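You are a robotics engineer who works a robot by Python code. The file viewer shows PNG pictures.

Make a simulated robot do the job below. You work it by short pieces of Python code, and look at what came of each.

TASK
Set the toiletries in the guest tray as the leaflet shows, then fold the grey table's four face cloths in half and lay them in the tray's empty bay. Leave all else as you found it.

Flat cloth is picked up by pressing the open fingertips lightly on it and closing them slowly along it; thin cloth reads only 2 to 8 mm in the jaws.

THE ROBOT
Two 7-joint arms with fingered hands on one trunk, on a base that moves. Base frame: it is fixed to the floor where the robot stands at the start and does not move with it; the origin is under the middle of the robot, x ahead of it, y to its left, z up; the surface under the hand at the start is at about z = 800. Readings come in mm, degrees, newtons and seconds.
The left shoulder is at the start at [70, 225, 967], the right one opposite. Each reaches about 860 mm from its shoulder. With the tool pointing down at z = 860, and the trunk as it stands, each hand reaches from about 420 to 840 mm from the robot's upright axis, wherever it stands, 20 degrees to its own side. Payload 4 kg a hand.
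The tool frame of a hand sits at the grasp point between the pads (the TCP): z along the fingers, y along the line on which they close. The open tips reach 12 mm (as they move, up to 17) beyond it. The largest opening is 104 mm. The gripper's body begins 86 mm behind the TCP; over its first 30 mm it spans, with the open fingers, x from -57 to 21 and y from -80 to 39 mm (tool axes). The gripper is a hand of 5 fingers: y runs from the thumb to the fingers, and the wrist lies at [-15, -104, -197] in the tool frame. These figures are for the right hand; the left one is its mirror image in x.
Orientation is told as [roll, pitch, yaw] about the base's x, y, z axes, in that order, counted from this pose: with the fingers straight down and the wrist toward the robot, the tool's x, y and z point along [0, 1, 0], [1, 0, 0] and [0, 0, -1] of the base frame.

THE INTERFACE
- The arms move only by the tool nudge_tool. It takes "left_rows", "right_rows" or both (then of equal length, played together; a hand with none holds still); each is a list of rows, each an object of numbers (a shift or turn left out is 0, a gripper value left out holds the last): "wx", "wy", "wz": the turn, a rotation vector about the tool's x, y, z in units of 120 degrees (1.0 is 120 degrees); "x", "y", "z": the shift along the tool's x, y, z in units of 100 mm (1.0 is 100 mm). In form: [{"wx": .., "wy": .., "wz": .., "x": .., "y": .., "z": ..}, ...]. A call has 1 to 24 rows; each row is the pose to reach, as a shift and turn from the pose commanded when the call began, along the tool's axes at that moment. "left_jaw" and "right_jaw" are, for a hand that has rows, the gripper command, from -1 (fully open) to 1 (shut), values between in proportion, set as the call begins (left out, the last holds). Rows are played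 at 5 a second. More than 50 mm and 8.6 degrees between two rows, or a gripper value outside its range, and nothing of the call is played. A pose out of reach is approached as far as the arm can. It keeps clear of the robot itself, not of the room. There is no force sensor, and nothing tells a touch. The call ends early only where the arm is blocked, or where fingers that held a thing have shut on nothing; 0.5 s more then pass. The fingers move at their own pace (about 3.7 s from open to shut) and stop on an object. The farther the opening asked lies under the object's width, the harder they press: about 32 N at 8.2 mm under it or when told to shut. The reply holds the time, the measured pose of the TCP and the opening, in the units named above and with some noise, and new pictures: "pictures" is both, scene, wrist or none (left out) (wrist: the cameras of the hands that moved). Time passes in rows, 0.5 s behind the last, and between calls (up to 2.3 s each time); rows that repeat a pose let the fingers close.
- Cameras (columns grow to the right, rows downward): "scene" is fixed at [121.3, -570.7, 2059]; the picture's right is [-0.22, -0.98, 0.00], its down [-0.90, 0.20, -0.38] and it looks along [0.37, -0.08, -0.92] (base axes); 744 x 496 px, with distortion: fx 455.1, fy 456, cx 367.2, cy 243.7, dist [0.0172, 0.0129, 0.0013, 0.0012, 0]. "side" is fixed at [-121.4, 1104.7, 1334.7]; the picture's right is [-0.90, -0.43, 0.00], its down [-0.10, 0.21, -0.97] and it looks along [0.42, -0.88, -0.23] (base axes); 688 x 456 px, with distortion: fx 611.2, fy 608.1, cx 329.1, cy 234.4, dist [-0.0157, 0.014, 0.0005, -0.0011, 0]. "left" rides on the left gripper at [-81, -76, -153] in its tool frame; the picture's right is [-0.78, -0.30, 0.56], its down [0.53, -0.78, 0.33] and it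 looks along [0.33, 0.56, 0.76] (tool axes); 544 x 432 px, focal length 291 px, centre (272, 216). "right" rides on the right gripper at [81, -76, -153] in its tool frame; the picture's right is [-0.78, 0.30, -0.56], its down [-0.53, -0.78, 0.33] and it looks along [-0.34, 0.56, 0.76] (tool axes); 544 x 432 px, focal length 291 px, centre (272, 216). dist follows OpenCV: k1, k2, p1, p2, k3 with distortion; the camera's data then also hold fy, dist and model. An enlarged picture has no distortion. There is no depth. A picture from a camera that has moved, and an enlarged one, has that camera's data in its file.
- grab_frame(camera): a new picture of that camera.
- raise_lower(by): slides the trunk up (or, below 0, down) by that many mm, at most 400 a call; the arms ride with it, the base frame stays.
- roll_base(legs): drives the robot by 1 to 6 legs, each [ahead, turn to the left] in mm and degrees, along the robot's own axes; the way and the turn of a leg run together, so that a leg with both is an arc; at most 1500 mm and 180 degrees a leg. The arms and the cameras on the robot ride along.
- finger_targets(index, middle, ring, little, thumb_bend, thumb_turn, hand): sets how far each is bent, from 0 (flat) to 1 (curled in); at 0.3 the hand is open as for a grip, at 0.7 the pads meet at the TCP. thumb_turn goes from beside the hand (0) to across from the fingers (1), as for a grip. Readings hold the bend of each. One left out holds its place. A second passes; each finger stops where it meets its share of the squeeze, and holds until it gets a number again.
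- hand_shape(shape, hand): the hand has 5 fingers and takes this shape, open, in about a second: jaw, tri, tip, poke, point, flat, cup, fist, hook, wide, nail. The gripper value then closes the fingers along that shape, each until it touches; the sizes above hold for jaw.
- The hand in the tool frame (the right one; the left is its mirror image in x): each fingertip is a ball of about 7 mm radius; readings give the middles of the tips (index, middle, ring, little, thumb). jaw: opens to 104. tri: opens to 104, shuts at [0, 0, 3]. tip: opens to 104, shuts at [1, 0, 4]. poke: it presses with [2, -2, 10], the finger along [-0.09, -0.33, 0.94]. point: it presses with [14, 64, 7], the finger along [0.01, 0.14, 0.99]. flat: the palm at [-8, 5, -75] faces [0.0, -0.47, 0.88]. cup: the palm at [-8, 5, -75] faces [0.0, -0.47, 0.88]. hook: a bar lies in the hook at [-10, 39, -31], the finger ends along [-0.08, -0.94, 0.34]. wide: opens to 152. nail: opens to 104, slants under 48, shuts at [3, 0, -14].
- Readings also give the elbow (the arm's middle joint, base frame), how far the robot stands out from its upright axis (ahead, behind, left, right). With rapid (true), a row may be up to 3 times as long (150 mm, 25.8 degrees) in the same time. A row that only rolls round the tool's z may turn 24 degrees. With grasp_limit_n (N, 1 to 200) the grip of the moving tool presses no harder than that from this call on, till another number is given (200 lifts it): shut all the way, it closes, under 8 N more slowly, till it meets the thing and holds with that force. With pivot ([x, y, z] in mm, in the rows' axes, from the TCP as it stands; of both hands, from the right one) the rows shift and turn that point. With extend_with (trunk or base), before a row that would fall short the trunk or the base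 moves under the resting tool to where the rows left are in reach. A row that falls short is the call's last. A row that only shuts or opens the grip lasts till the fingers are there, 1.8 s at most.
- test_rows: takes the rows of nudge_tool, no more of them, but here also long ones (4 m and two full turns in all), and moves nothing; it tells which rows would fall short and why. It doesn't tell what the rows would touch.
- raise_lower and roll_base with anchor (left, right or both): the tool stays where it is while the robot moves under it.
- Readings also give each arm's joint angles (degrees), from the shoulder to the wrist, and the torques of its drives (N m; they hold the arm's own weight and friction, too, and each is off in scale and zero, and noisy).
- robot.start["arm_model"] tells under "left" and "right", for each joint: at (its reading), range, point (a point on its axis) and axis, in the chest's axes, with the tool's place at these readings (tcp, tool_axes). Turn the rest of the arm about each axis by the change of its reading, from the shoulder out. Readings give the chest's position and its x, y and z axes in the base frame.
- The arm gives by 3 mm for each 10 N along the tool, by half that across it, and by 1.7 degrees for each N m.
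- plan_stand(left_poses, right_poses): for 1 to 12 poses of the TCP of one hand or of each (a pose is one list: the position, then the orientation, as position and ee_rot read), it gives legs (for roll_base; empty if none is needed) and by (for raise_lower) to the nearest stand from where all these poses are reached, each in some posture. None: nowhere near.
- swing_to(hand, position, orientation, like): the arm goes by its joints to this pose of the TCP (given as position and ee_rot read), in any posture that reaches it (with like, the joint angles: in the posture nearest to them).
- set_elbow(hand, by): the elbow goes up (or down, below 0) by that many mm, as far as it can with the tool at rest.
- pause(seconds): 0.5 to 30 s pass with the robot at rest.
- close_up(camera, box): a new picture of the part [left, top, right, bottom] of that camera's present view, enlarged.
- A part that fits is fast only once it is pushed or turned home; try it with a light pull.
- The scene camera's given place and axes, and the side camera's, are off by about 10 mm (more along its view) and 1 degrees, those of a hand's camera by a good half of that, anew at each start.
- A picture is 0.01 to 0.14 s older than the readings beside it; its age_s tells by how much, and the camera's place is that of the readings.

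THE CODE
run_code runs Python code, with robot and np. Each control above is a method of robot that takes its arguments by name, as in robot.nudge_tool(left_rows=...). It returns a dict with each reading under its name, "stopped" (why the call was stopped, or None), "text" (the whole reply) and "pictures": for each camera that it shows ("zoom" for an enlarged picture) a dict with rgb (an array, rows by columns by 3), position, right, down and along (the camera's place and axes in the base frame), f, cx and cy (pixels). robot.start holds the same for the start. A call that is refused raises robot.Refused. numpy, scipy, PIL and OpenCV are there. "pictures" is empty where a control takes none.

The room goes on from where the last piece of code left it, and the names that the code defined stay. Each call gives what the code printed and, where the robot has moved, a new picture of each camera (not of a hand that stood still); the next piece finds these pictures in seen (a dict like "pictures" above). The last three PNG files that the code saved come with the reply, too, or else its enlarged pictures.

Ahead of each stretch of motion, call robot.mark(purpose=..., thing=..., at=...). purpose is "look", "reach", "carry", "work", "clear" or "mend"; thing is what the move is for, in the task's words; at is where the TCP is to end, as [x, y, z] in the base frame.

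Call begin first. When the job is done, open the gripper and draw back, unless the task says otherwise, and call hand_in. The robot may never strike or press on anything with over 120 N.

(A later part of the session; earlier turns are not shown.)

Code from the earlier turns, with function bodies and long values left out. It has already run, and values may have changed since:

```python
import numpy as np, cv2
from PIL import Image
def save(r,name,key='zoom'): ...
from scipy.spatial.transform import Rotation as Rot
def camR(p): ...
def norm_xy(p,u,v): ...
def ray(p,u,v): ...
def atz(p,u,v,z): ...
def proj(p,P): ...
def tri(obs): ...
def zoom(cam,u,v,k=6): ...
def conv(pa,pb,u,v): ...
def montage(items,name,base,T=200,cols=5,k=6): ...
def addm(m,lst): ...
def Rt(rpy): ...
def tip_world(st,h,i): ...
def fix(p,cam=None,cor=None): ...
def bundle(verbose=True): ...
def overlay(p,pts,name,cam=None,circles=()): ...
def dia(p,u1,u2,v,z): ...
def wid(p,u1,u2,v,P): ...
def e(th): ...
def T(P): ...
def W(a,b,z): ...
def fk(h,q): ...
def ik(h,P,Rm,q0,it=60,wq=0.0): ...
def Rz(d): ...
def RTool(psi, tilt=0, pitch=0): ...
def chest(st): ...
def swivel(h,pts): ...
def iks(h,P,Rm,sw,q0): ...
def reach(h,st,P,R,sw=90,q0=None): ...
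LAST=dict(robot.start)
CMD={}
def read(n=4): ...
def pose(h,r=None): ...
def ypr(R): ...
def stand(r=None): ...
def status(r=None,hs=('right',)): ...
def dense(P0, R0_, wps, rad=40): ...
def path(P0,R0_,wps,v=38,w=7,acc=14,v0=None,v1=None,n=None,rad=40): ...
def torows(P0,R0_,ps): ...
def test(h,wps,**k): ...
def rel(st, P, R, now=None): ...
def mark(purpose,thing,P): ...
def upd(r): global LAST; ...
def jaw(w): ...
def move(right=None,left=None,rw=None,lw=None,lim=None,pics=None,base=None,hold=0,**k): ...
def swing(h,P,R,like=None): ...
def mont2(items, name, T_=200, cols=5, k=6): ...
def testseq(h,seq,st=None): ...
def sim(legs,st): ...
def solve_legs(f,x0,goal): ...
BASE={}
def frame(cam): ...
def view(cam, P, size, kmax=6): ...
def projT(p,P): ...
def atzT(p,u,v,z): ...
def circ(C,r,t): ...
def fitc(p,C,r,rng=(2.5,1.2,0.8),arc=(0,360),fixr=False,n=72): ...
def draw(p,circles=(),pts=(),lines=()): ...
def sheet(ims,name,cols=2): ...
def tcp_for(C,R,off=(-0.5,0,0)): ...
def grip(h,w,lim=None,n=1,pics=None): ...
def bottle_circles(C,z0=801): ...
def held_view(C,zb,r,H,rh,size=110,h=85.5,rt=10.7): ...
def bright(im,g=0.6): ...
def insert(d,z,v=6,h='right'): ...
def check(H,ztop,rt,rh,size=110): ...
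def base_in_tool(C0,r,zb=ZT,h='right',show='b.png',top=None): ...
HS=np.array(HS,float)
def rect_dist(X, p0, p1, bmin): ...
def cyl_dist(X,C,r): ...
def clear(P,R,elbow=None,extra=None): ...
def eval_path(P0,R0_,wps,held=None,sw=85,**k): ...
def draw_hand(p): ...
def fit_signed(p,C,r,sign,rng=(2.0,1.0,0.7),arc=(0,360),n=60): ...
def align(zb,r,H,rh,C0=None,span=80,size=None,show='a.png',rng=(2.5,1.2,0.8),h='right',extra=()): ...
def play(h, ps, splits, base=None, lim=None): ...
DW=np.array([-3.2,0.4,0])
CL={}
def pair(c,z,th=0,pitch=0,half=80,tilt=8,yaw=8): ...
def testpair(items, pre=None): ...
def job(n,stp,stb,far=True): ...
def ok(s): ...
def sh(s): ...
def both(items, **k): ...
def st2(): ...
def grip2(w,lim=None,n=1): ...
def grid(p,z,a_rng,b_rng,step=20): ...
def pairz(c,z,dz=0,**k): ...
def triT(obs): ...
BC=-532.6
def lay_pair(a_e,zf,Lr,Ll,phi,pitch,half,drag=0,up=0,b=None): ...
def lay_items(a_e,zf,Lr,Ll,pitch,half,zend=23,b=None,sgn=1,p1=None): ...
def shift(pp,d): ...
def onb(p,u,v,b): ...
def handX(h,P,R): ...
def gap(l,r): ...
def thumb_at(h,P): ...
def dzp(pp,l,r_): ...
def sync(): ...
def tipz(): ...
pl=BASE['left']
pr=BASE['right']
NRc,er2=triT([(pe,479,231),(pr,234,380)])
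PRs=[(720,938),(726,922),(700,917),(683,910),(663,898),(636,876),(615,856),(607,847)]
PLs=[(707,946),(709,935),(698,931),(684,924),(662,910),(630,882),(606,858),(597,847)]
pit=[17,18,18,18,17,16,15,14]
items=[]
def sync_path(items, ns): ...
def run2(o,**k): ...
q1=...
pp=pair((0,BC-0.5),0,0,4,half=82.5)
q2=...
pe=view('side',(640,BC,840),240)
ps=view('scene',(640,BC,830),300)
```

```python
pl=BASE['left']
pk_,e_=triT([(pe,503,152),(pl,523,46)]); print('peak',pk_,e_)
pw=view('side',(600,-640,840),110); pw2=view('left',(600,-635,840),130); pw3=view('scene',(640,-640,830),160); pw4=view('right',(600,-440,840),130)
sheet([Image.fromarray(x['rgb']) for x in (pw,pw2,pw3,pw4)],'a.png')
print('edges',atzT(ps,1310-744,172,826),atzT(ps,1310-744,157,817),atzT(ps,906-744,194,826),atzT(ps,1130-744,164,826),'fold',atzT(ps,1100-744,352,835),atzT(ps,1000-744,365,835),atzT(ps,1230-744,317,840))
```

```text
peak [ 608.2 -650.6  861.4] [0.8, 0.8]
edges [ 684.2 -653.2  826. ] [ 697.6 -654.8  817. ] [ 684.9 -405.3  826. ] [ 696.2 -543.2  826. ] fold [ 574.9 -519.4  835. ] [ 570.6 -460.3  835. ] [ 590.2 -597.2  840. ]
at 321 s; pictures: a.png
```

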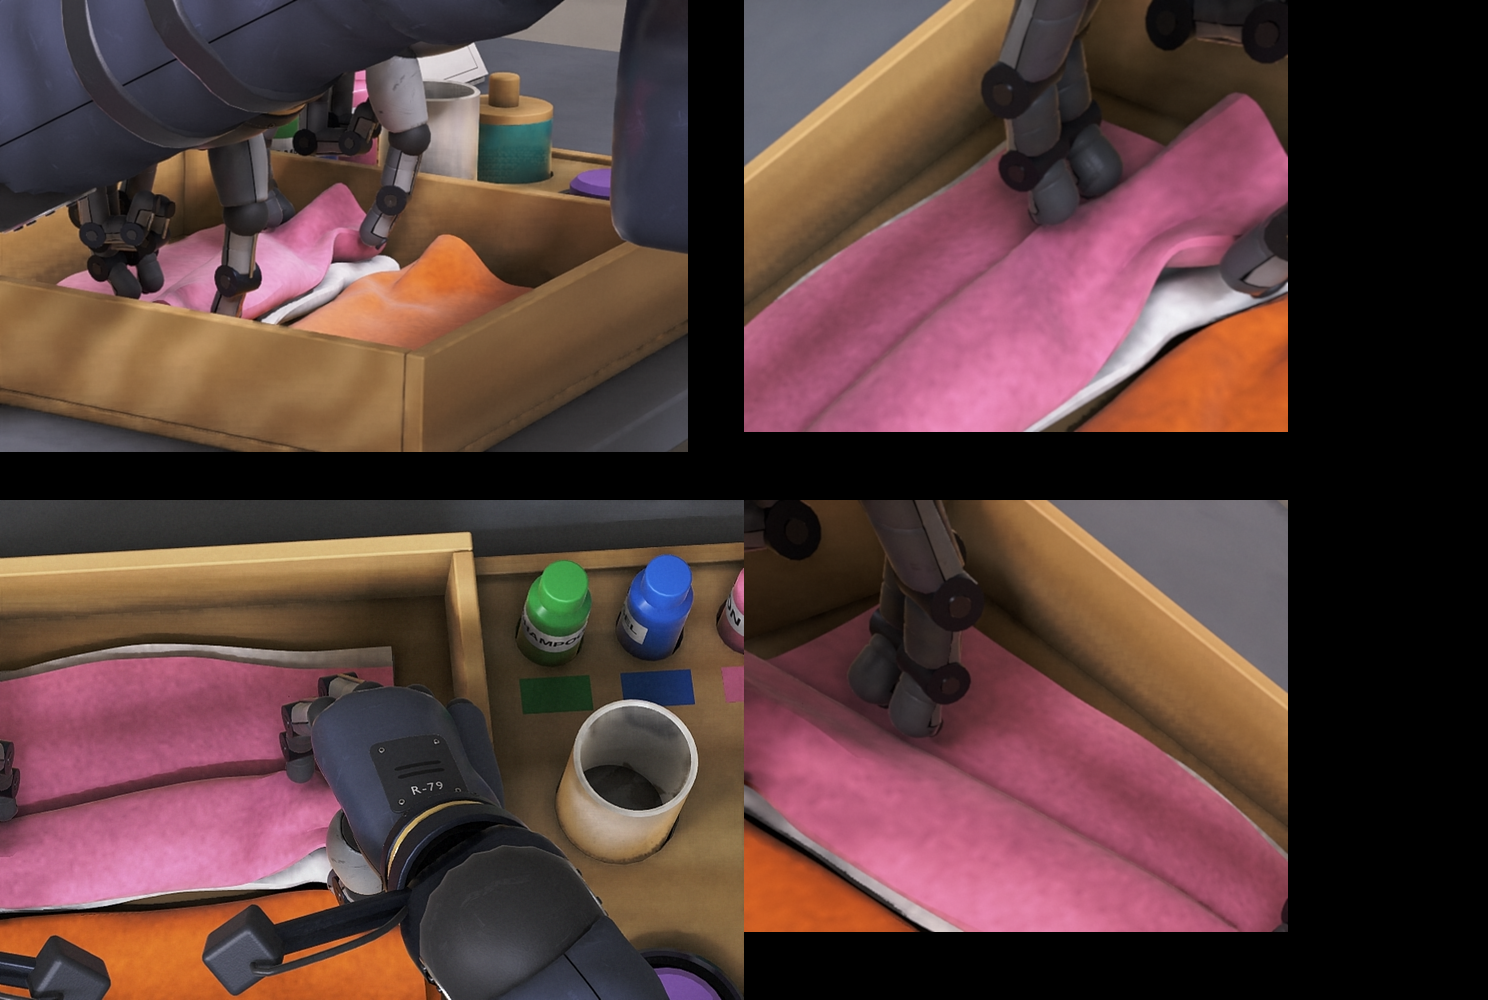

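```python
print(np.round(HS).tolist())
s=view('scene',(640,-730,880),200); d=view('side',(640,-730,880),200)
sheet([Image.fromarray(x['rgb']) for x in (s,d)],'a.png'); s_c,d_c=s,d
print(LAST['right_fingertips'])
```

```text
[[9.0, 29.0, 4.0, 8.0], [9.0, 37.0, -8.0, 8.0], [10.0, 42.0, -32.0, 9.0], [10.0, 37.0, -54.0, 9.0], [11.0, 31.0, -75.0, 12.0], [-9.0, 30.0, 4.0, 8.0], [-9.0, 43.0, -11.0, 8.0], [-9.0, 52.0, -38.0, 9.0], [-9.0, 43.0, -60.0, 9.0], [-9.0, 33.0, -80.0, 12.0], [-28.0, 30.0, -80.0, 12.0], [-27.0, 23.0, -43.0, 9.0], [-26.0, -3.0, -45.0, 8.0], [-46.0, 24.0, -85.0, 12.0], [-43.0, 18.0, -52.0, 9.0], [-39.0, -3.0, -52.0, 8.0], [0.0, -30.0, 3.0, 8.0], [0.0, -39.0, -15.0, 9.0], [2.0, -43.0, -50.0, 12.0], [4.0, -38.0, -85.0, 20.0], [-41.0, 20.0, -90.0, 17.0], [-18.0, 20.0, -90.0, 17.0], [5.0, 20.0, -90.0, 17.0], [-41.0, 1.0, -102.0, 17.0], [-18.0, 1.0, -102.0, 17.0], [5.0, 1.0, -102.0, 17.0], [-41.0, -18.0, -115.0, 17.0], [-18.0, -18.0, -115.0, 17.0], [5.0, -18.0, -115.0, 17.0], [-41.0, -36.0, -128.0, 17.0], [-18.0, -36.0, -128.0, 17.0], [5.0, -36.0, -128.0, 17.0], [-41.0, -55.0, -140.0, 17.0], [-18.0, -55.0, -140.0, 17.0], [5.0, -55.0, -140.0, 17.0], [-15.0, -62.0, -142.0, 36.0], [-15.0, -83.0, -170.0, 36.0], [-15.0, -104.0, -197.0, 40.0], [86.0, -84.0, -164.0, 29.0], [55.0, -80.0, -160.0, 12.0]]
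[[8.7, 28.1, 3.1], [-9.0, 27.4, 4.9], [-25.4, -7.5, -56.8], [-38.0, -7.7, -61.8], [0.4, -27.8, 2.5]]
at 321 s; pictures: a.png
```

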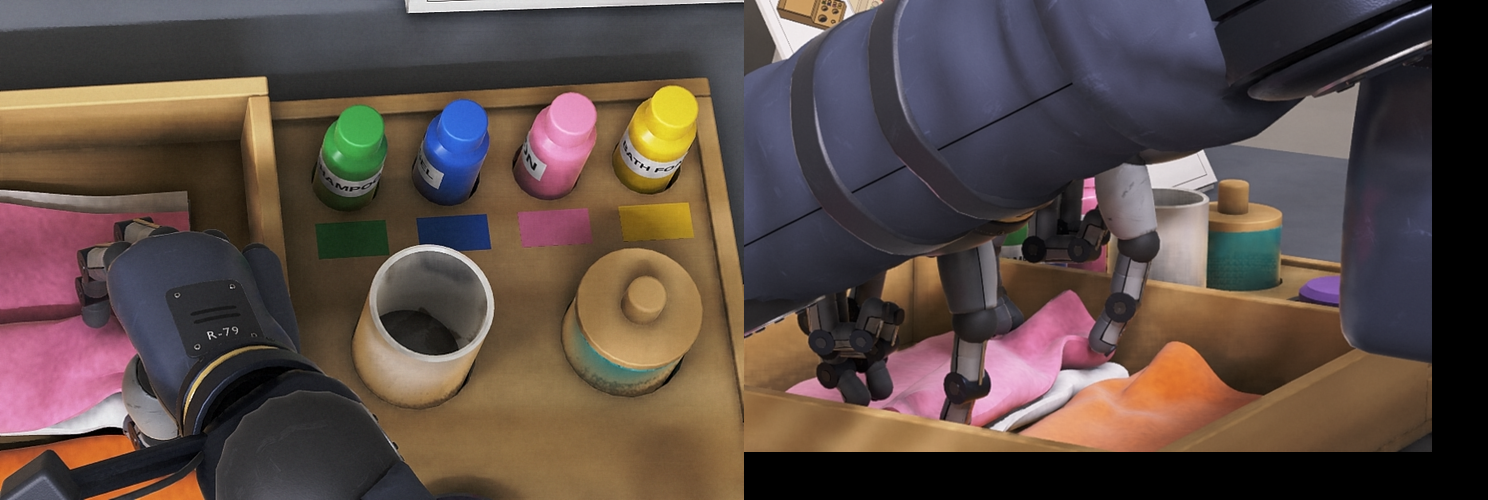

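```python
print(triT([(s_c,432,303),(d_c,428,196)]))
sync()
Rr_=RTool(4,3,-2); Lp,Lr_=CMD['left']
seq=[({'right':(np.array([602,-634,854.]),Rr_),'left':(Lp+[0,0,8],Lr_)},),
     ({'right':(np.array([590,-636,849.]),Rr_),'left':(Lp+[0,0,22],Lr_)},),
     ({'right':(np.array([570,-636,848.]),Rr_),'left':(Lp+[0,0,38],Lr_)},),
     ({'right':(np.array([555,-636,848.]),Rr_),'left':(Lp+[0,0,50],Lr_)},),
     ({'right':(np.array([552,-632,866.]),Rr_),'left':(Lp+[0,3,58],Lr_)},),
     ({'right':(np.array([560,-612,905.]),RTool(8,8,2)),'left':(Lp+[0,8,62],Lr_)},)]
print([round(gap(x[0]['left'],x[0]['right'])) for x in seq], testpair([(None,x[0]) for x in seq]))
mark('work','pink face cloth',seq[3][0]['right'][0])
r=run2(sync_path(seq,[3,2,2,2,2,3]))
st2()
pe=view('side',(620,BC,840),220); ps=view('scene',(600,BC,830),360)
sheet([Image.fromarray(x['rgb']) for x in (pe,ps,view('left',(600,-600,840),200),frame('right'))],'a.png')
```

```text
(array([ 602.8, -753.7,  897.2]), [3.3, 3.3])
[28, 28, 31, 39, 33, 31] every row is in reach
t 325.2 stopped: None stand [  97.1 -227.8   -1.9 1179.1]
  left [ 589.3 -442.9  911.5] rpy [-7.4 -3.9 -8. ] w 39.8 q [ 73.  -7. -87.  86.  32. -84.  89.] elbow [ 483.  -76. 1084.]
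  right [ 560.3 -611.9  904.5] rpy [ 8.1 -1.7  7.8] w 42.3 q [ 61.  88. -76. 115.  74. -38.  26.] elbow [ 178. -784. 1168.]
    left dz to command -0.1 tips [[-9.3, 27.0, 4.1], [9.1, 28.6, 4.0], [-0.2, -28.7, 2.3]]
    right dz to command -0.5 tips [[8.7, 28.1, 3.1], [-9.0, 27.4, 4.9], [0.4, -27.8, 2.5]]
at 325 s; pictures: scene, right, left, side, a.png
```

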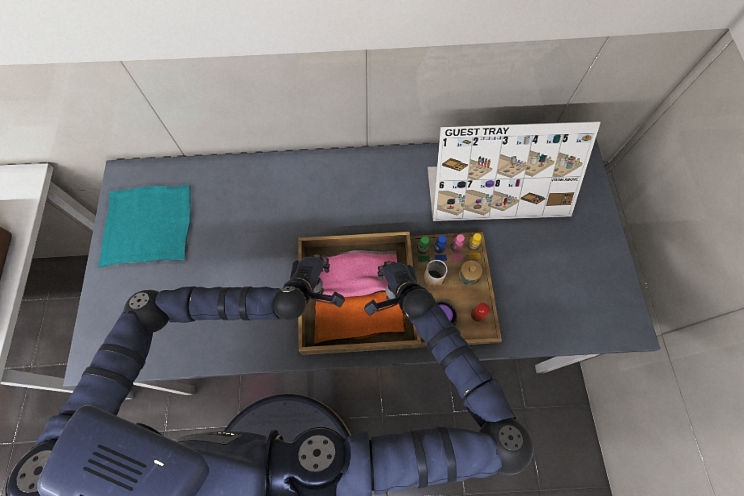

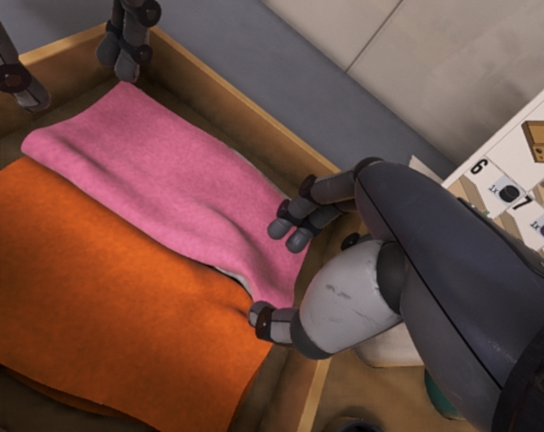

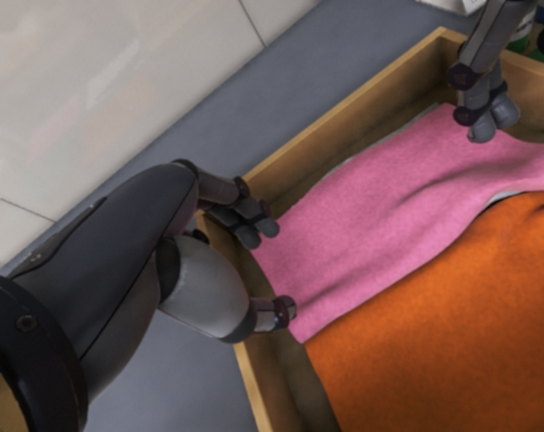

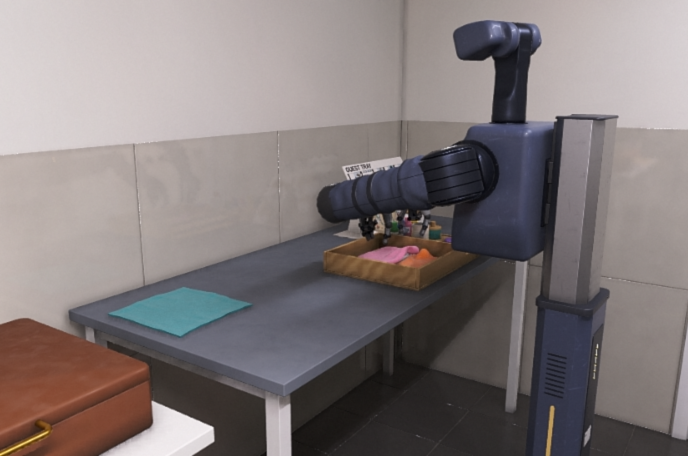

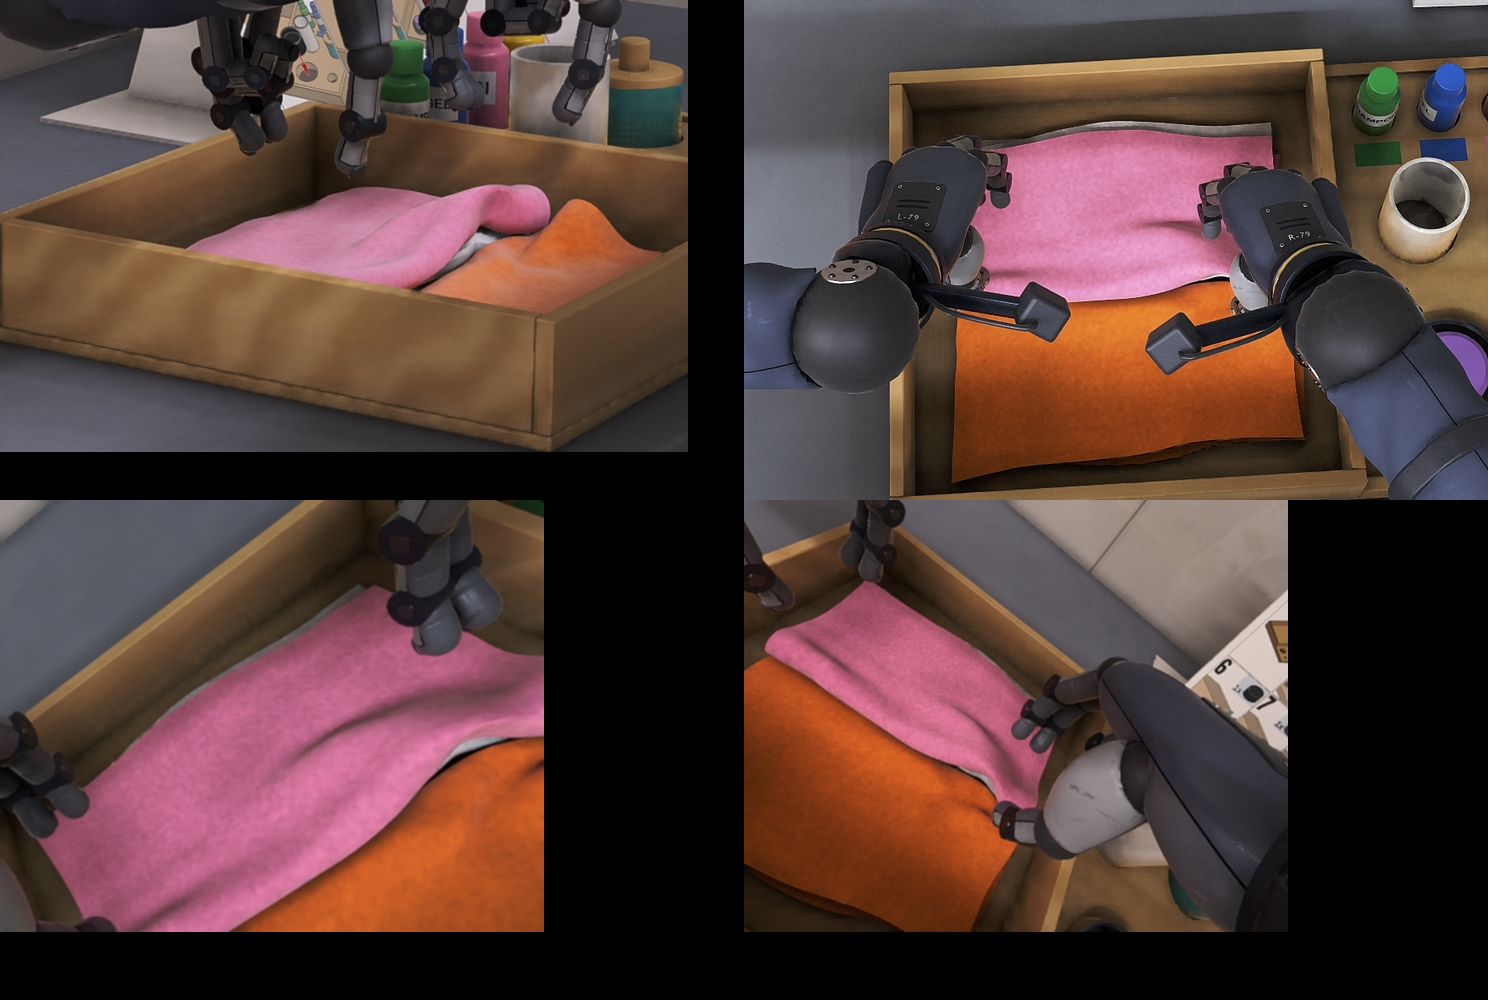

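```python
pt=view('scene',(832,99,803),330); 
Image.fromarray(pt['rgb']).resize((1488,992),Image.BICUBIC).save('a.png')
cT,thT=CL['teal']
L1=[[90,14]]; stT=np.r_[sim(L1,stand())[-1],stand()[3]]; print(stT)
print(testpair([(stT,pair((720,-330),935,0,2,half=82)),(stT,pair(cT,900,thT,1.5,half=82)),(stT,pair(cT+[6,0],812,thT,1.5,half=82)),(stT,pair(cT,900,thT,1.5,half=82)),(stT,pair(cT+[-30,-30],1000,thT,1.5,half=82))]))
```

```text
[ 186.5 -219.8   12.1 1179.1]
every row is in reach
at 325 s; pictures: scene, side, a.png
```

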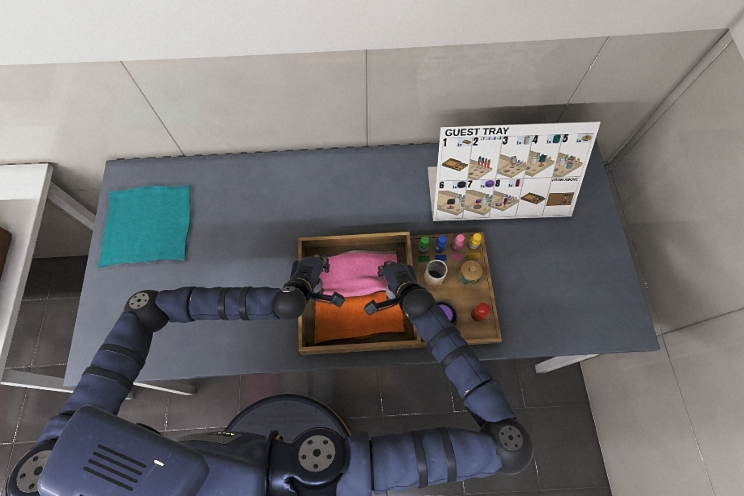

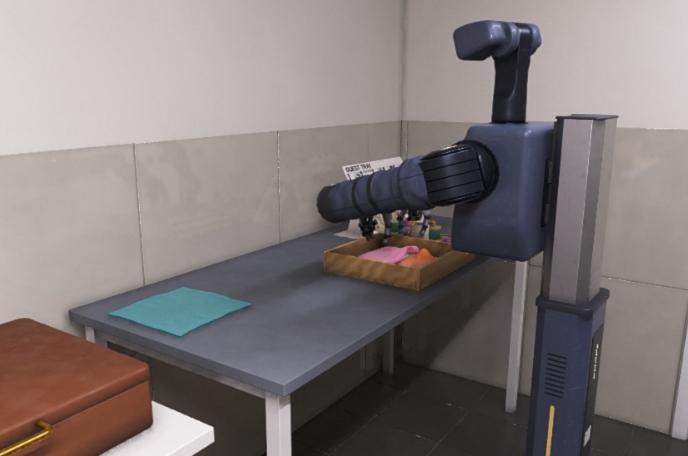

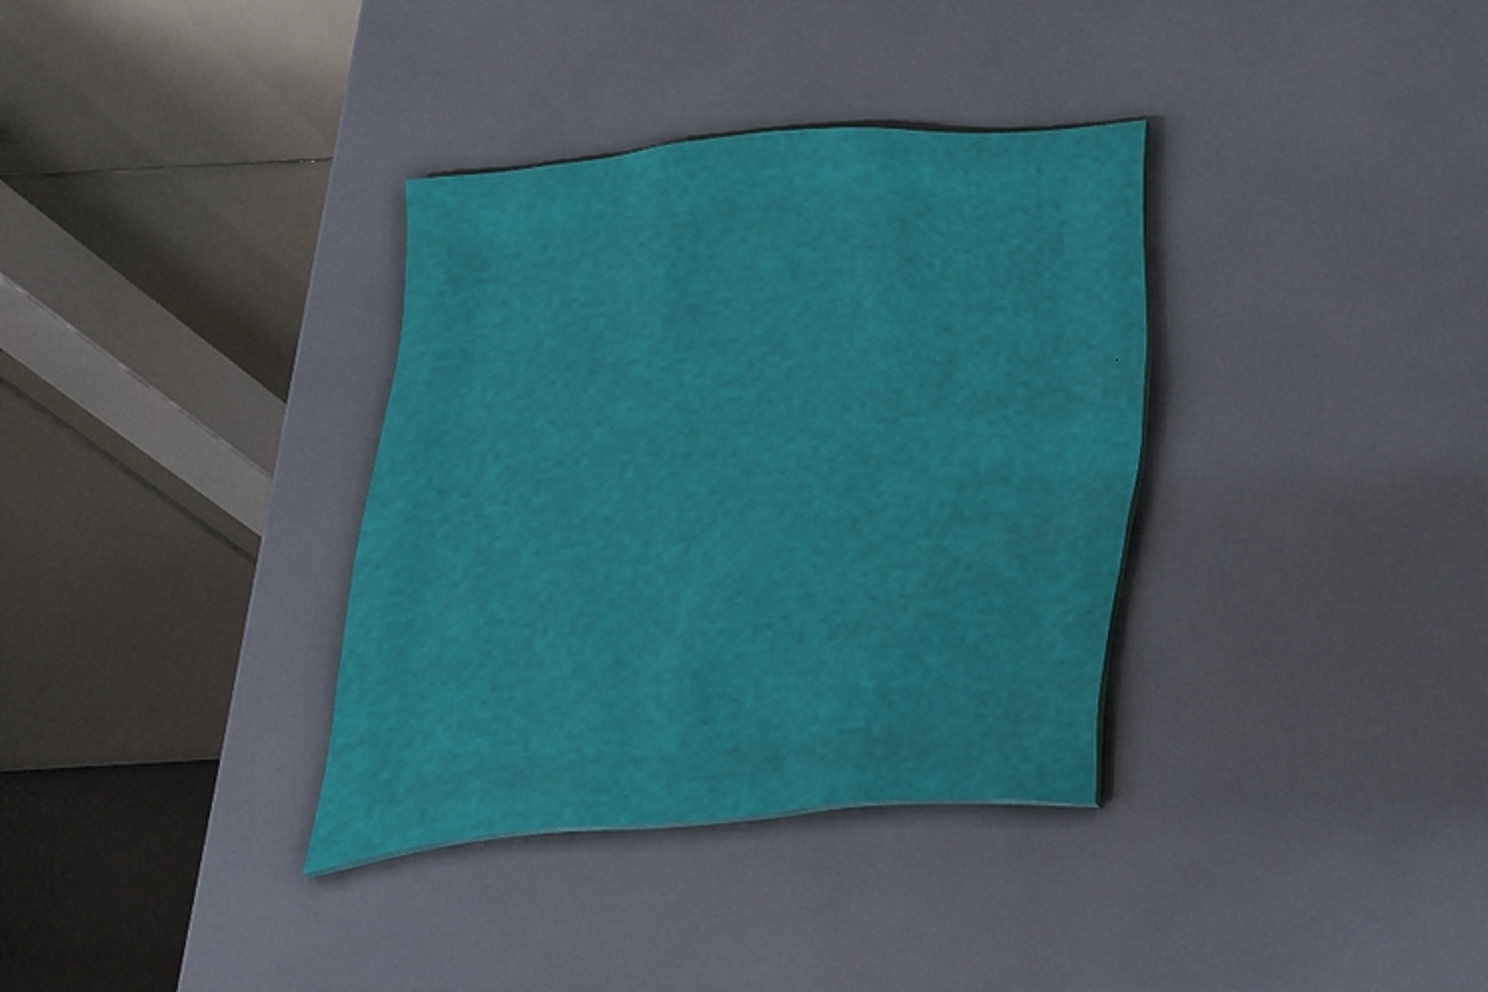

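```python
F=np.array([atzT(pt,u/2,v/2,804) for u,v in [(406,180),(540,168),(660,146),(830,127),(1000,132),(1146,120)]])[::-1]
N=np.array([atzT(pt,u/2,v/2,804) for u,v in [(305,873),(440,843),(600,828),(760,816),(940,800),(1098,803)]])[::-1]
print(F,N)
for b_ in (-20,12,99,186,218): print(b_,(np.interp(b_,F[:,1],F[:,0])+np.interp(b_,N[:,1],N[:,0]))/2-3.2)
print('sides',[atzT(pt,u/2,v/2,804) for u,v in [(368,500),(1140,450)]])
mark('reach','teal face cloth',pair(cT,813,thT,1.5,half=82)['right'][0])
r=upd(robot.roll_base(legs=L1)); sync(); st2()
```

```text
[[966.  -23.1 804. ]
 [964.3  26.4 804. ]
 [969.9  84.9 804. ]
 [966.1 142.2 804. ]
 [960.  182.  804. ]
 [958.2 227.1 804. ]] [[715.5 -30.1 804. ]
 [719.7  20.6 804. ]
 [717.7  77.5 804. ]
 [716.7 128.2 804. ]
 [714.7 178.6 804. ]
 [707.  220.  804. ]]
-20 837.9018527550311
12 838.6847445937715
99 839.921278949471
186 833.3631183441869
218 829.7613148919671
sides [array([837.7, 220.8, 804. ]), array([840.3, -32.3, 804. ])]
t 326.9 stopped: None stand [ 186.5 -219.3   11.9 1179.1]
  left [ 715.6 -310.4  911.3] rpy [-7.4 -3.9  5.9] w 39.6 q [ 73.  -7. -87.  86.  32. -84.  89.] elbow [ 524.   19. 1084.]
  right [ 727.9 -481.6  904.4] rpy [ 7.9 -1.8 21.8] w 42.1 q [ 61.  88. -76. 116.  74. -38.  26.] elbow [ 397. -742. 1168.]
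    left dz to command 0.0 tips [[-9.3, 27.0, 4.1], [9.4, 27.3, 4.2], [-0.2, -28.7, 2.3]]
    right dz to command 0.0 tips [[8.7, 28.1, 3.1], [-9.0, 27.4, 4.9], [0.4, -27.8, 2.5]]
at 327 s; pictures: scene, right, left, side
```

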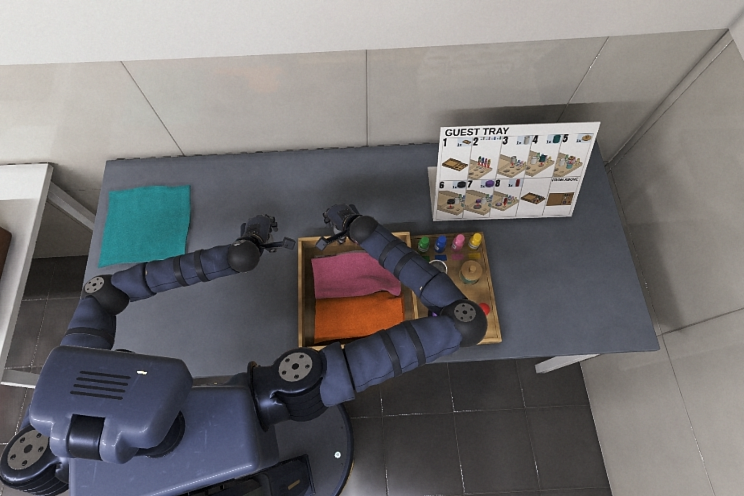

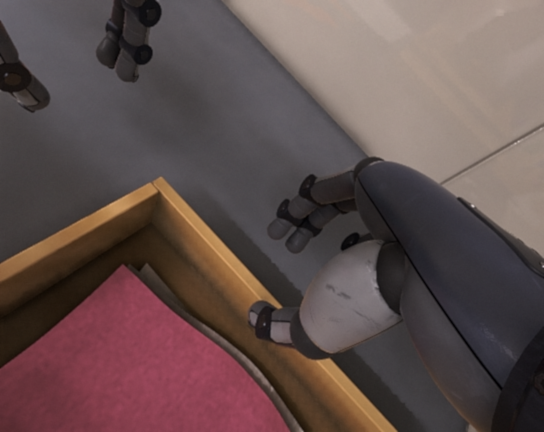

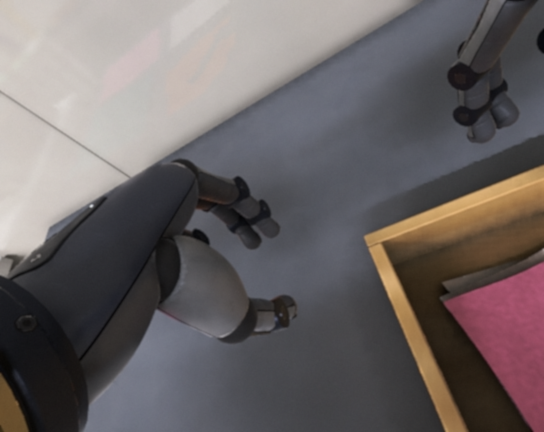

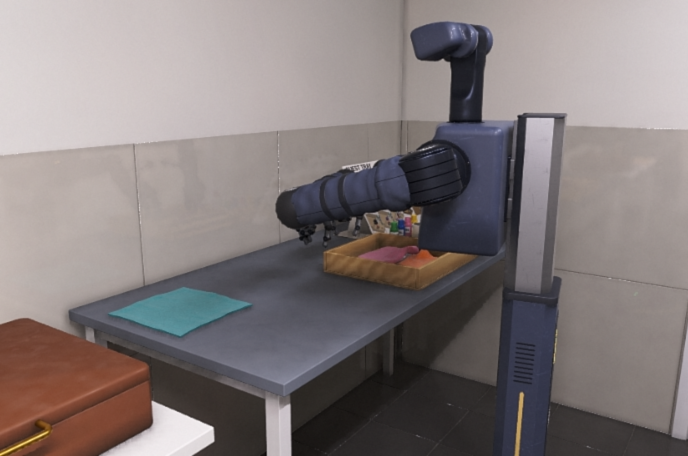

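```python
cT2=np.array([840.,97.]); thT2=1.8
hv=pair(cT2,821,thT2,1.5,half=82)
w1=pair((790,-150),915,6,2,half=84); w2=pair(cT2,890,thT2,1.5,half=82)
print(testpair([(None,w1),(None,w2),(None,pair(cT2,812,thT2,1.5,half=82))]))
mark('reach','teal face cloth',pair(cT2,813,thT2,1.5,half=82)['right'][0])
r=both([(w1,100),(w2,55),(hv,)],base=dict(CMD),rw=70,lw=70,v=40,v1=3)
st2(); tipz()
pe=view('side',(840,99,815),260); ps=view('scene',(840,99,803),330)
im=draw(pe,pts=[pose(h)[0]+pose(h)[1]@np.array(LAST[h+'_fingertips'][i])-DW for h in ('left','right') for i in (0,1,4)])
im2=draw(ps,pts=[pose(h)[0]+pose(h)[1]@np.array(LAST[h+'_fingertips'][i])-DW for h in ('left','right') for i in (0,1,4)])
sheet([im,im2],'a.png')
```

```text
every row is in reach
t 330.8 stopped: None stand [ 185.4 -219.8   12.  1179.1]
  left [836.2 179.3 821.1] rpy [-7.7 -1.6 -6.2] w 70.7 q [ 66.  35. -74.  52.  84. -42.  -5.] elbow [ 427.  237. 1072.]
  right [841.3  15.1 821.5] rpy [ 8.  -1.5 10. ] w 67.3 q [ 69.  -6. -84.  46.  38. -55.  69.] elbow [ 589. -311. 1066.]
    left dz to command 0.1 tips [[-8.9, 41.3, 3.9], [9.8, 41.6, 4.6], [0.3, -42.1, 3.3]]
    right dz to command 0.5 tips [[8.9, 41.4, 4.0], [-9.0, 41.7, 5.0], [0.5, -42.9, 3.3]]
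left tip centres [[876.3, 165.5, 819.6], [878.7, 183.8, 816.4], [794.4, 183.8, 816.6]]
right tip centres [[880.5, 31.5, 819.9], [884.0, 14.3, 816.4], [799.0, 8.7, 817.2]]
at 331 s; pictures: scene, right, left, side, a.png
```

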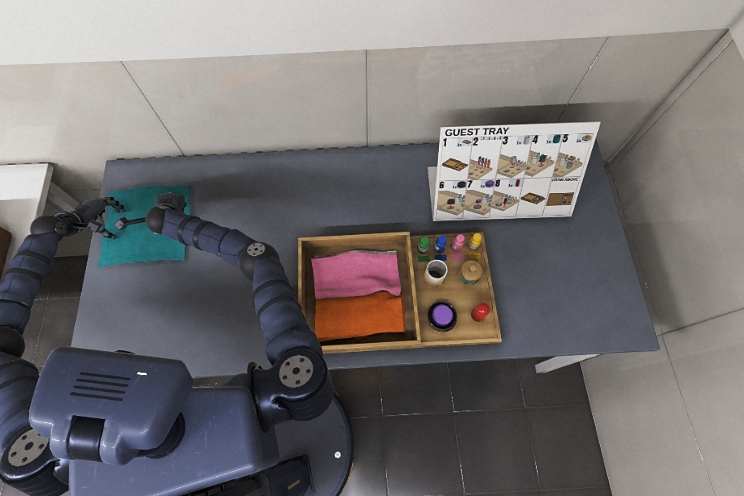

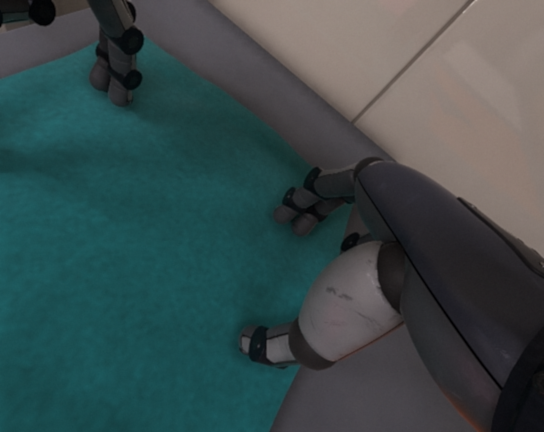

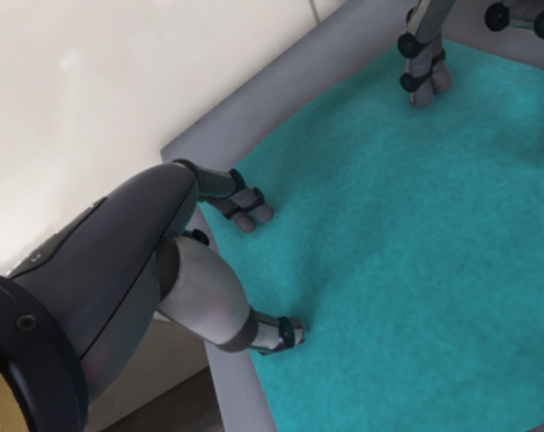

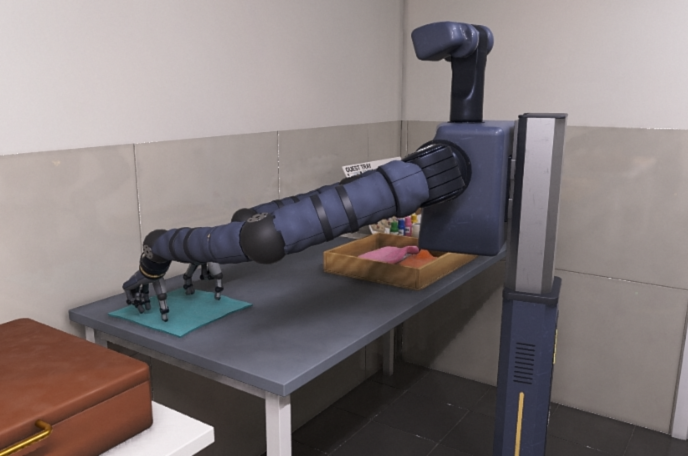

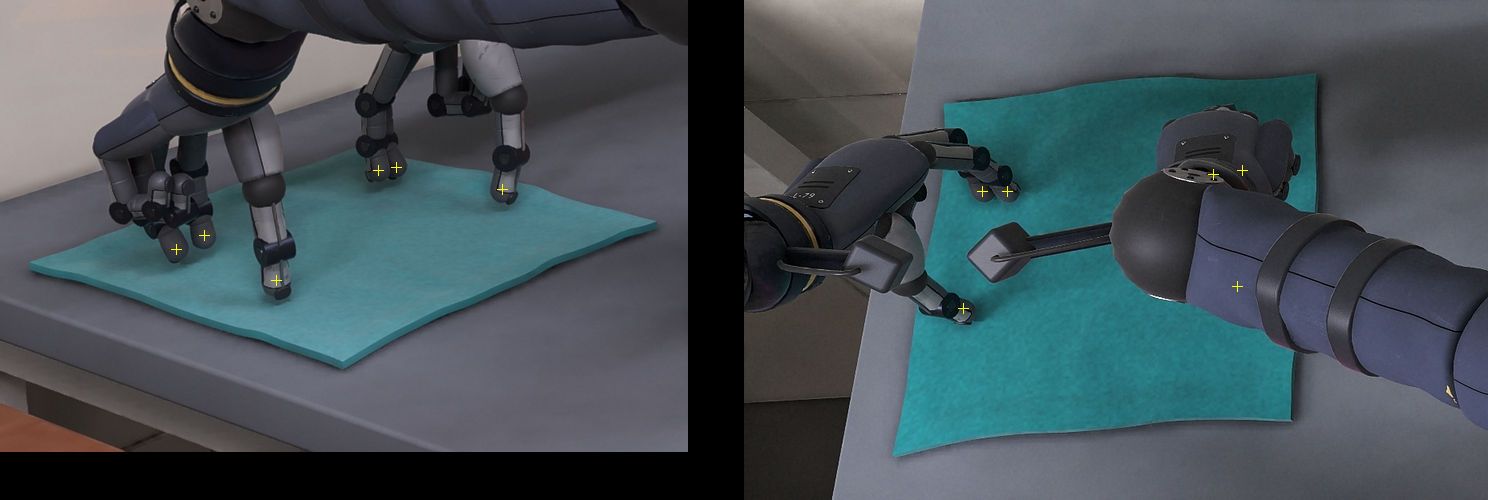

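```python
sync()
gp=pair(cT2,813.6,thT2,1.4,half=82); gp['right']=pair(cT2,813.9,thT2,1.7,half=82)['right']
r=both([(gp,)],base=dict(CMD),v=5,v0=4,v1=2)
st2(); tipz()
```

```text
t 331.8 stopped: None stand [ 185.  -220.    12.  1179.2]
  left [837.3 178.7 815.2] rpy [-7.7 -1.6 -6.2] w 70.9 q [ 66.  34. -74.  51.  85. -41.  -6.] elbow [ 428.  234. 1069.]
  right [842.4  15.2 814.9] rpy [ 7.4 -1.8  9.9] w 67.7 q [ 69.  -6. -84.  44.  37. -55.  69.] elbow [ 586. -307. 1064.]
    left dz to command 1.6 tips [[-8.9, 41.3, 3.9], [9.8, 41.6, 4.6], [0.9, -42.9, 2.8]]
    right dz to command 1.0 tips [[8.9, 41.4, 4.0], [-9.0, 41.7, 5.0], [0.5, -42.9, 3.3]]
left tip centres [[877.4, 164.9, 813.7], [879.8, 183.2, 810.5], [794.8, 183.9, 811.1]]
right tip centres [[881.7, 31.6, 813.4], [885.1, 14.3, 810.1], [800.1, 8.7, 810.3]]
at 332 s; pictures: scene, right, left, side
```

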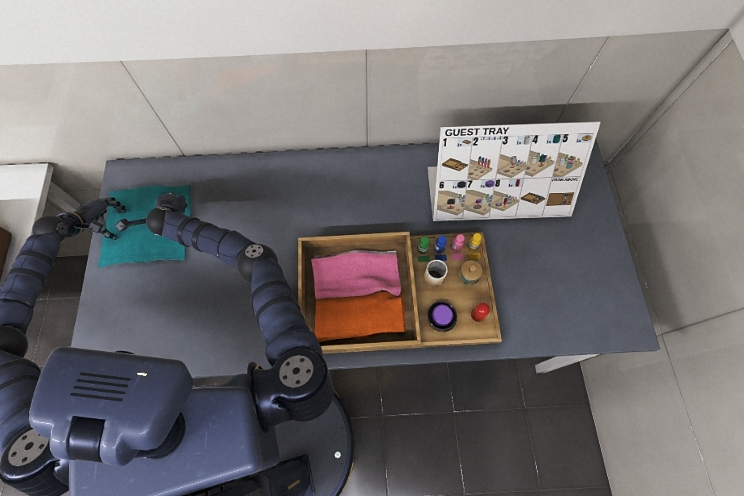

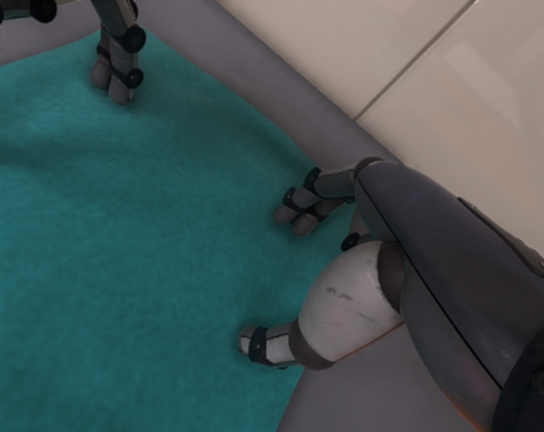

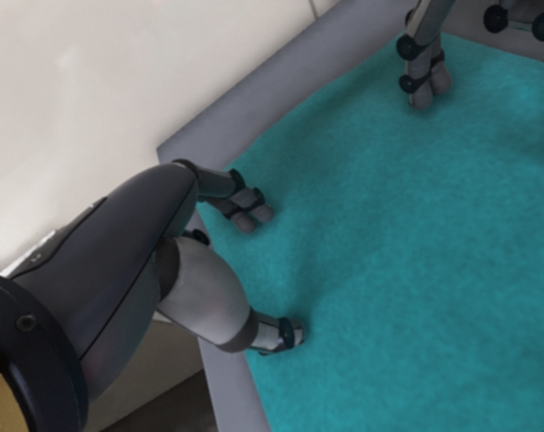

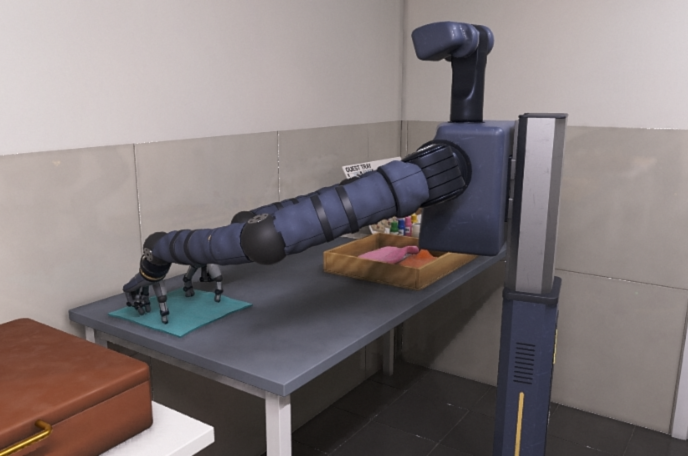

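```python
g2={'left':(gp['left'][0]+[0,0,-0.2],gp['left'][1]),'right':(gp['right'][0]+[0,0,-0.7],gp['right'][1])}
r=run2({h:[g2[h]]*14 for h in g2},left_jaw=1.0,right_jaw=1.0,grasp_limit_n=20)
st2(); tipz()
PR=pose('right')[0]; PL=pose('left')[0]
pe=view('side',(840,99,815),260); ps=view('scene',(840,99,803),330)
sheet([Image.fromarray(x['rgb']) for x in (pe,ps)],'a.png')
a=view('left',PR,90); b=view('right',PL,90); c=view('right',PR,80); d=view('left',PL,80)
from PIL import ImageEnhance
sheet([ImageEnhance.Brightness(Image.fromarray(x['rgb'])).enhance(1.5) for x in (a,b,c,d)],'b.png')
```

```text
t 338.0 stopped: None stand [ 184.3 -220.4   12.  1179.1]
  left [837.7 177.7 816.9] rpy [-7.7 -1.3 -6.3] w 0.0 q [ 66.  34. -74.  51.  85. -42.  -6.] elbow [ 431.  233. 1069.]
  right [843.   14.6 817. ] rpy [ 7.4 -2.   9.9] w 0.0 q [ 69.  -6. -84.  44.  37. -55.  69.] elbow [ 586. -307. 1064.]
    left dz to command 3.5 tips [[-10.9, -0.9, 3.1], [11.5, 2.5, 1.6], [-1.7, -13.2, 2.6]]
    right dz to command 3.8 tips [[9.7, -0.3, 3.1], [-8.2, 4.0, 4.8], [2.1, -15.5, 3.4]]
left tip centres [[835.6, 166.7, 815.3], [841.5, 188.6, 813.8], [824.4, 177.2, 814.3]]
right tip centres [[841.1, 24.4, 815.2], [848.5, 7.9, 811.3], [827.5, 14.5, 813.4]]
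at 338 s; pictures: scene, right, left, side, a.png, b.png
```

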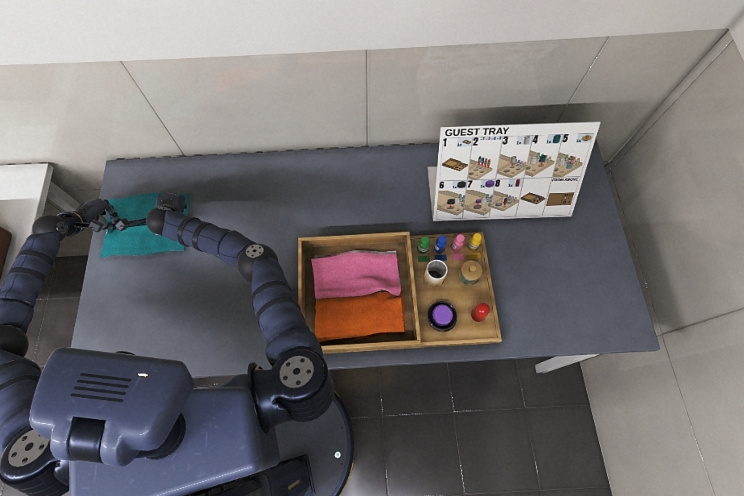

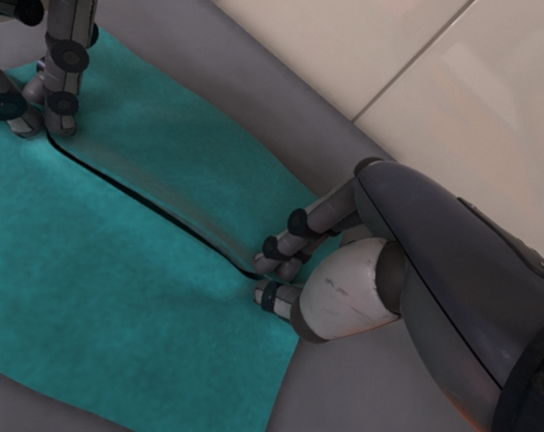

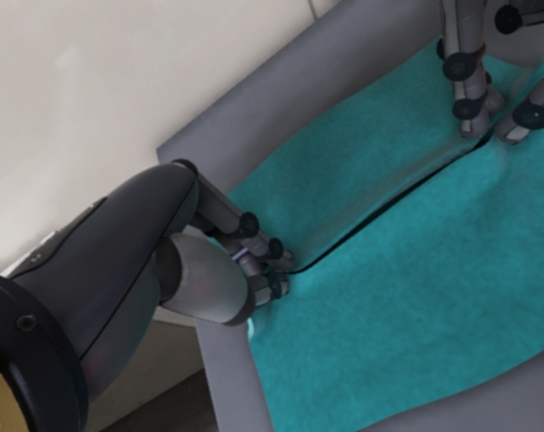

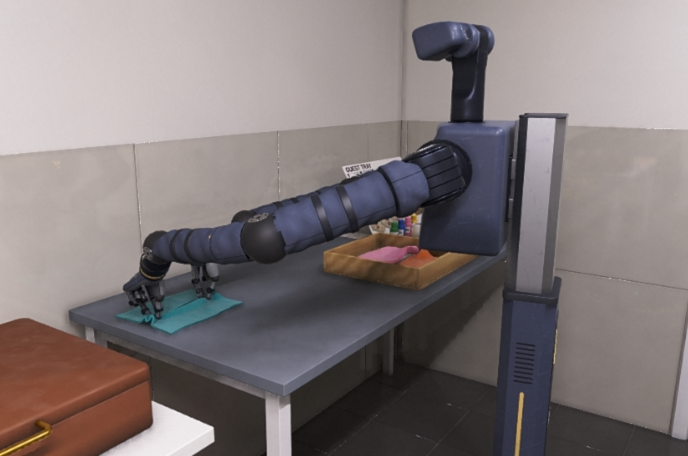

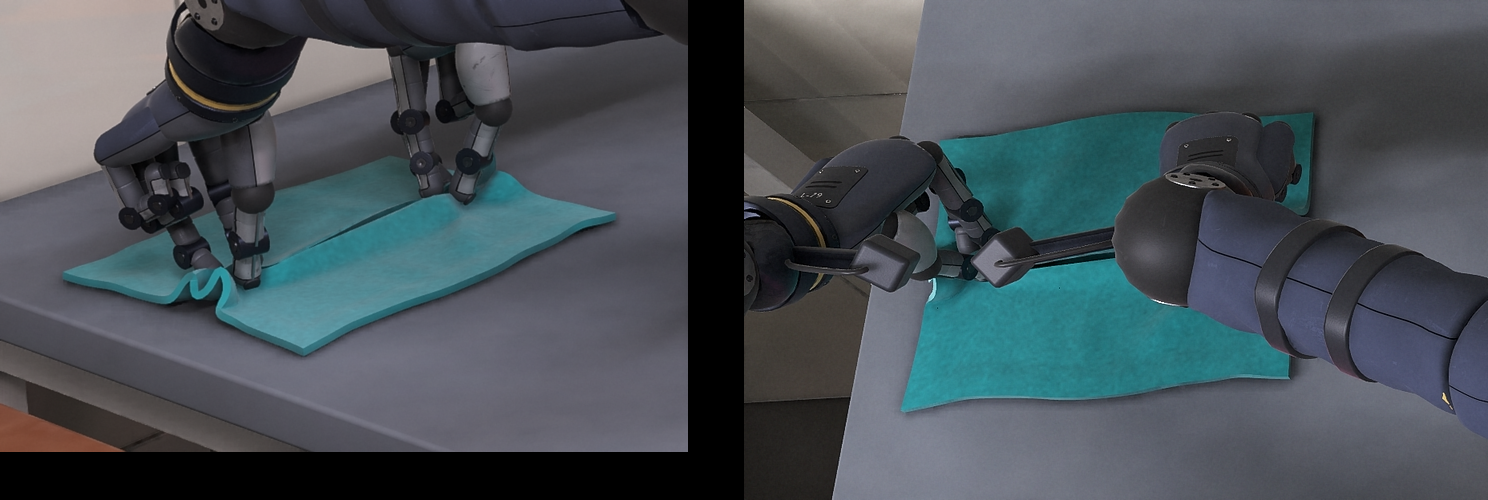

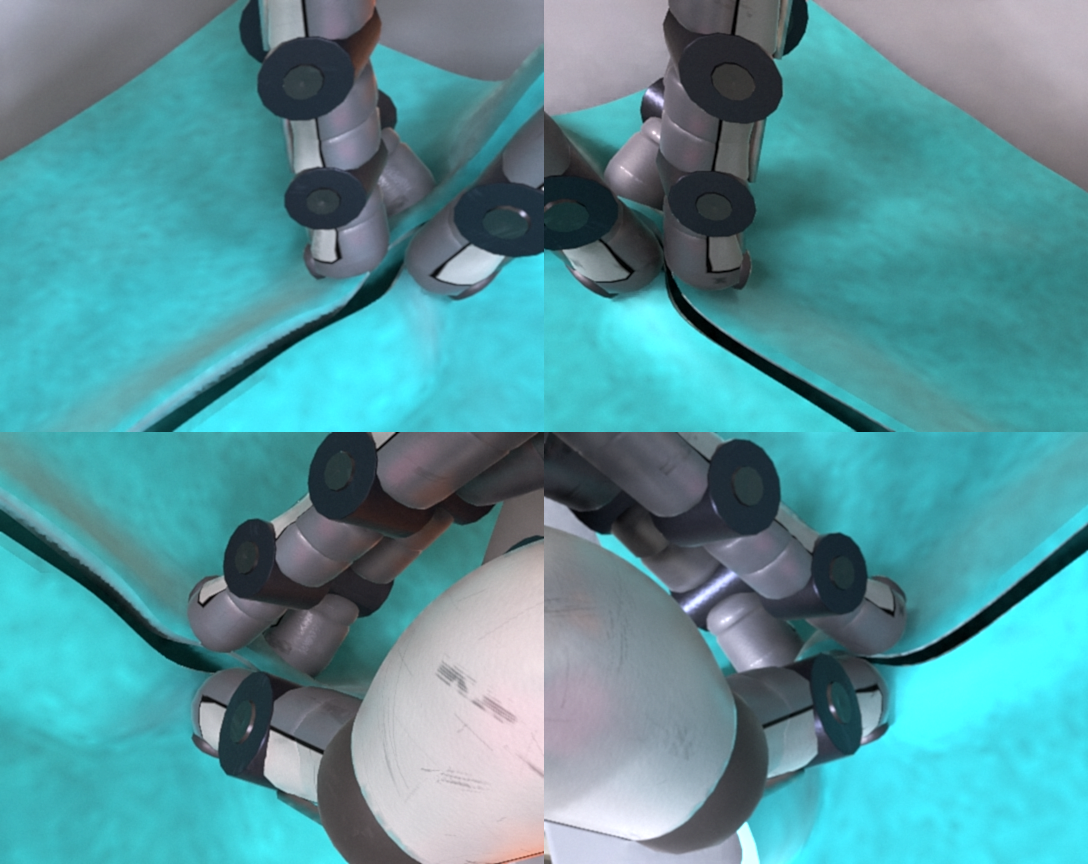

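```python
lf=pair(cT2,860,thT2,1.5,half=82)
mark('work','teal face cloth',pair(cT2,955,thT2,1.5,half=82)['right'][0])
r=both([(lf,)],base=dict(CMD),v=10,v0=3,v1=4,acc=4)
st2()
PR=pose('right')[0]; PL=pose('left')[0]
pe=view('side',(840,99,830),250); b=view('left',PR,130); c=view('right',PL,130); ps=view('scene',(840,99,803),330)
sheet([ImageEnhance.Brightness(Image.fromarray(x['rgb'])).enhance(1.3) for x in (pe,ps,b,c)],'a.png')
```

```text
t 339.7 stopped: None stand [ 185.5 -219.6   12.  1179.1]
  left [837.5 178.9 860.7] rpy [-7.7 -1.2 -6.3] w 0.0 q [ 71.  37. -76.  56.  84. -45.  -1.] elbow [ 426.  246. 1093.]
  right [842.8  15.5 860.3] rpy [ 7.5 -1.4  9.9] w 0.0 q [ 72.  -4. -82.  50.  39. -60.  68.] elbow [ 597. -316. 1083.]
    left dz to command 0.7 tips [[-10.9, -0.9, 3.1], [12.6, 2.0, 2.4], [-1.7, -13.2, 2.6]]
    right dz to command 0.3 tips [[9.6, 1.5, 2.7], [-8.0, 3.0, 5.6], [2.1, -15.5, 3.4]]
at 340 s; pictures: scene, right, left, side, a.png
```

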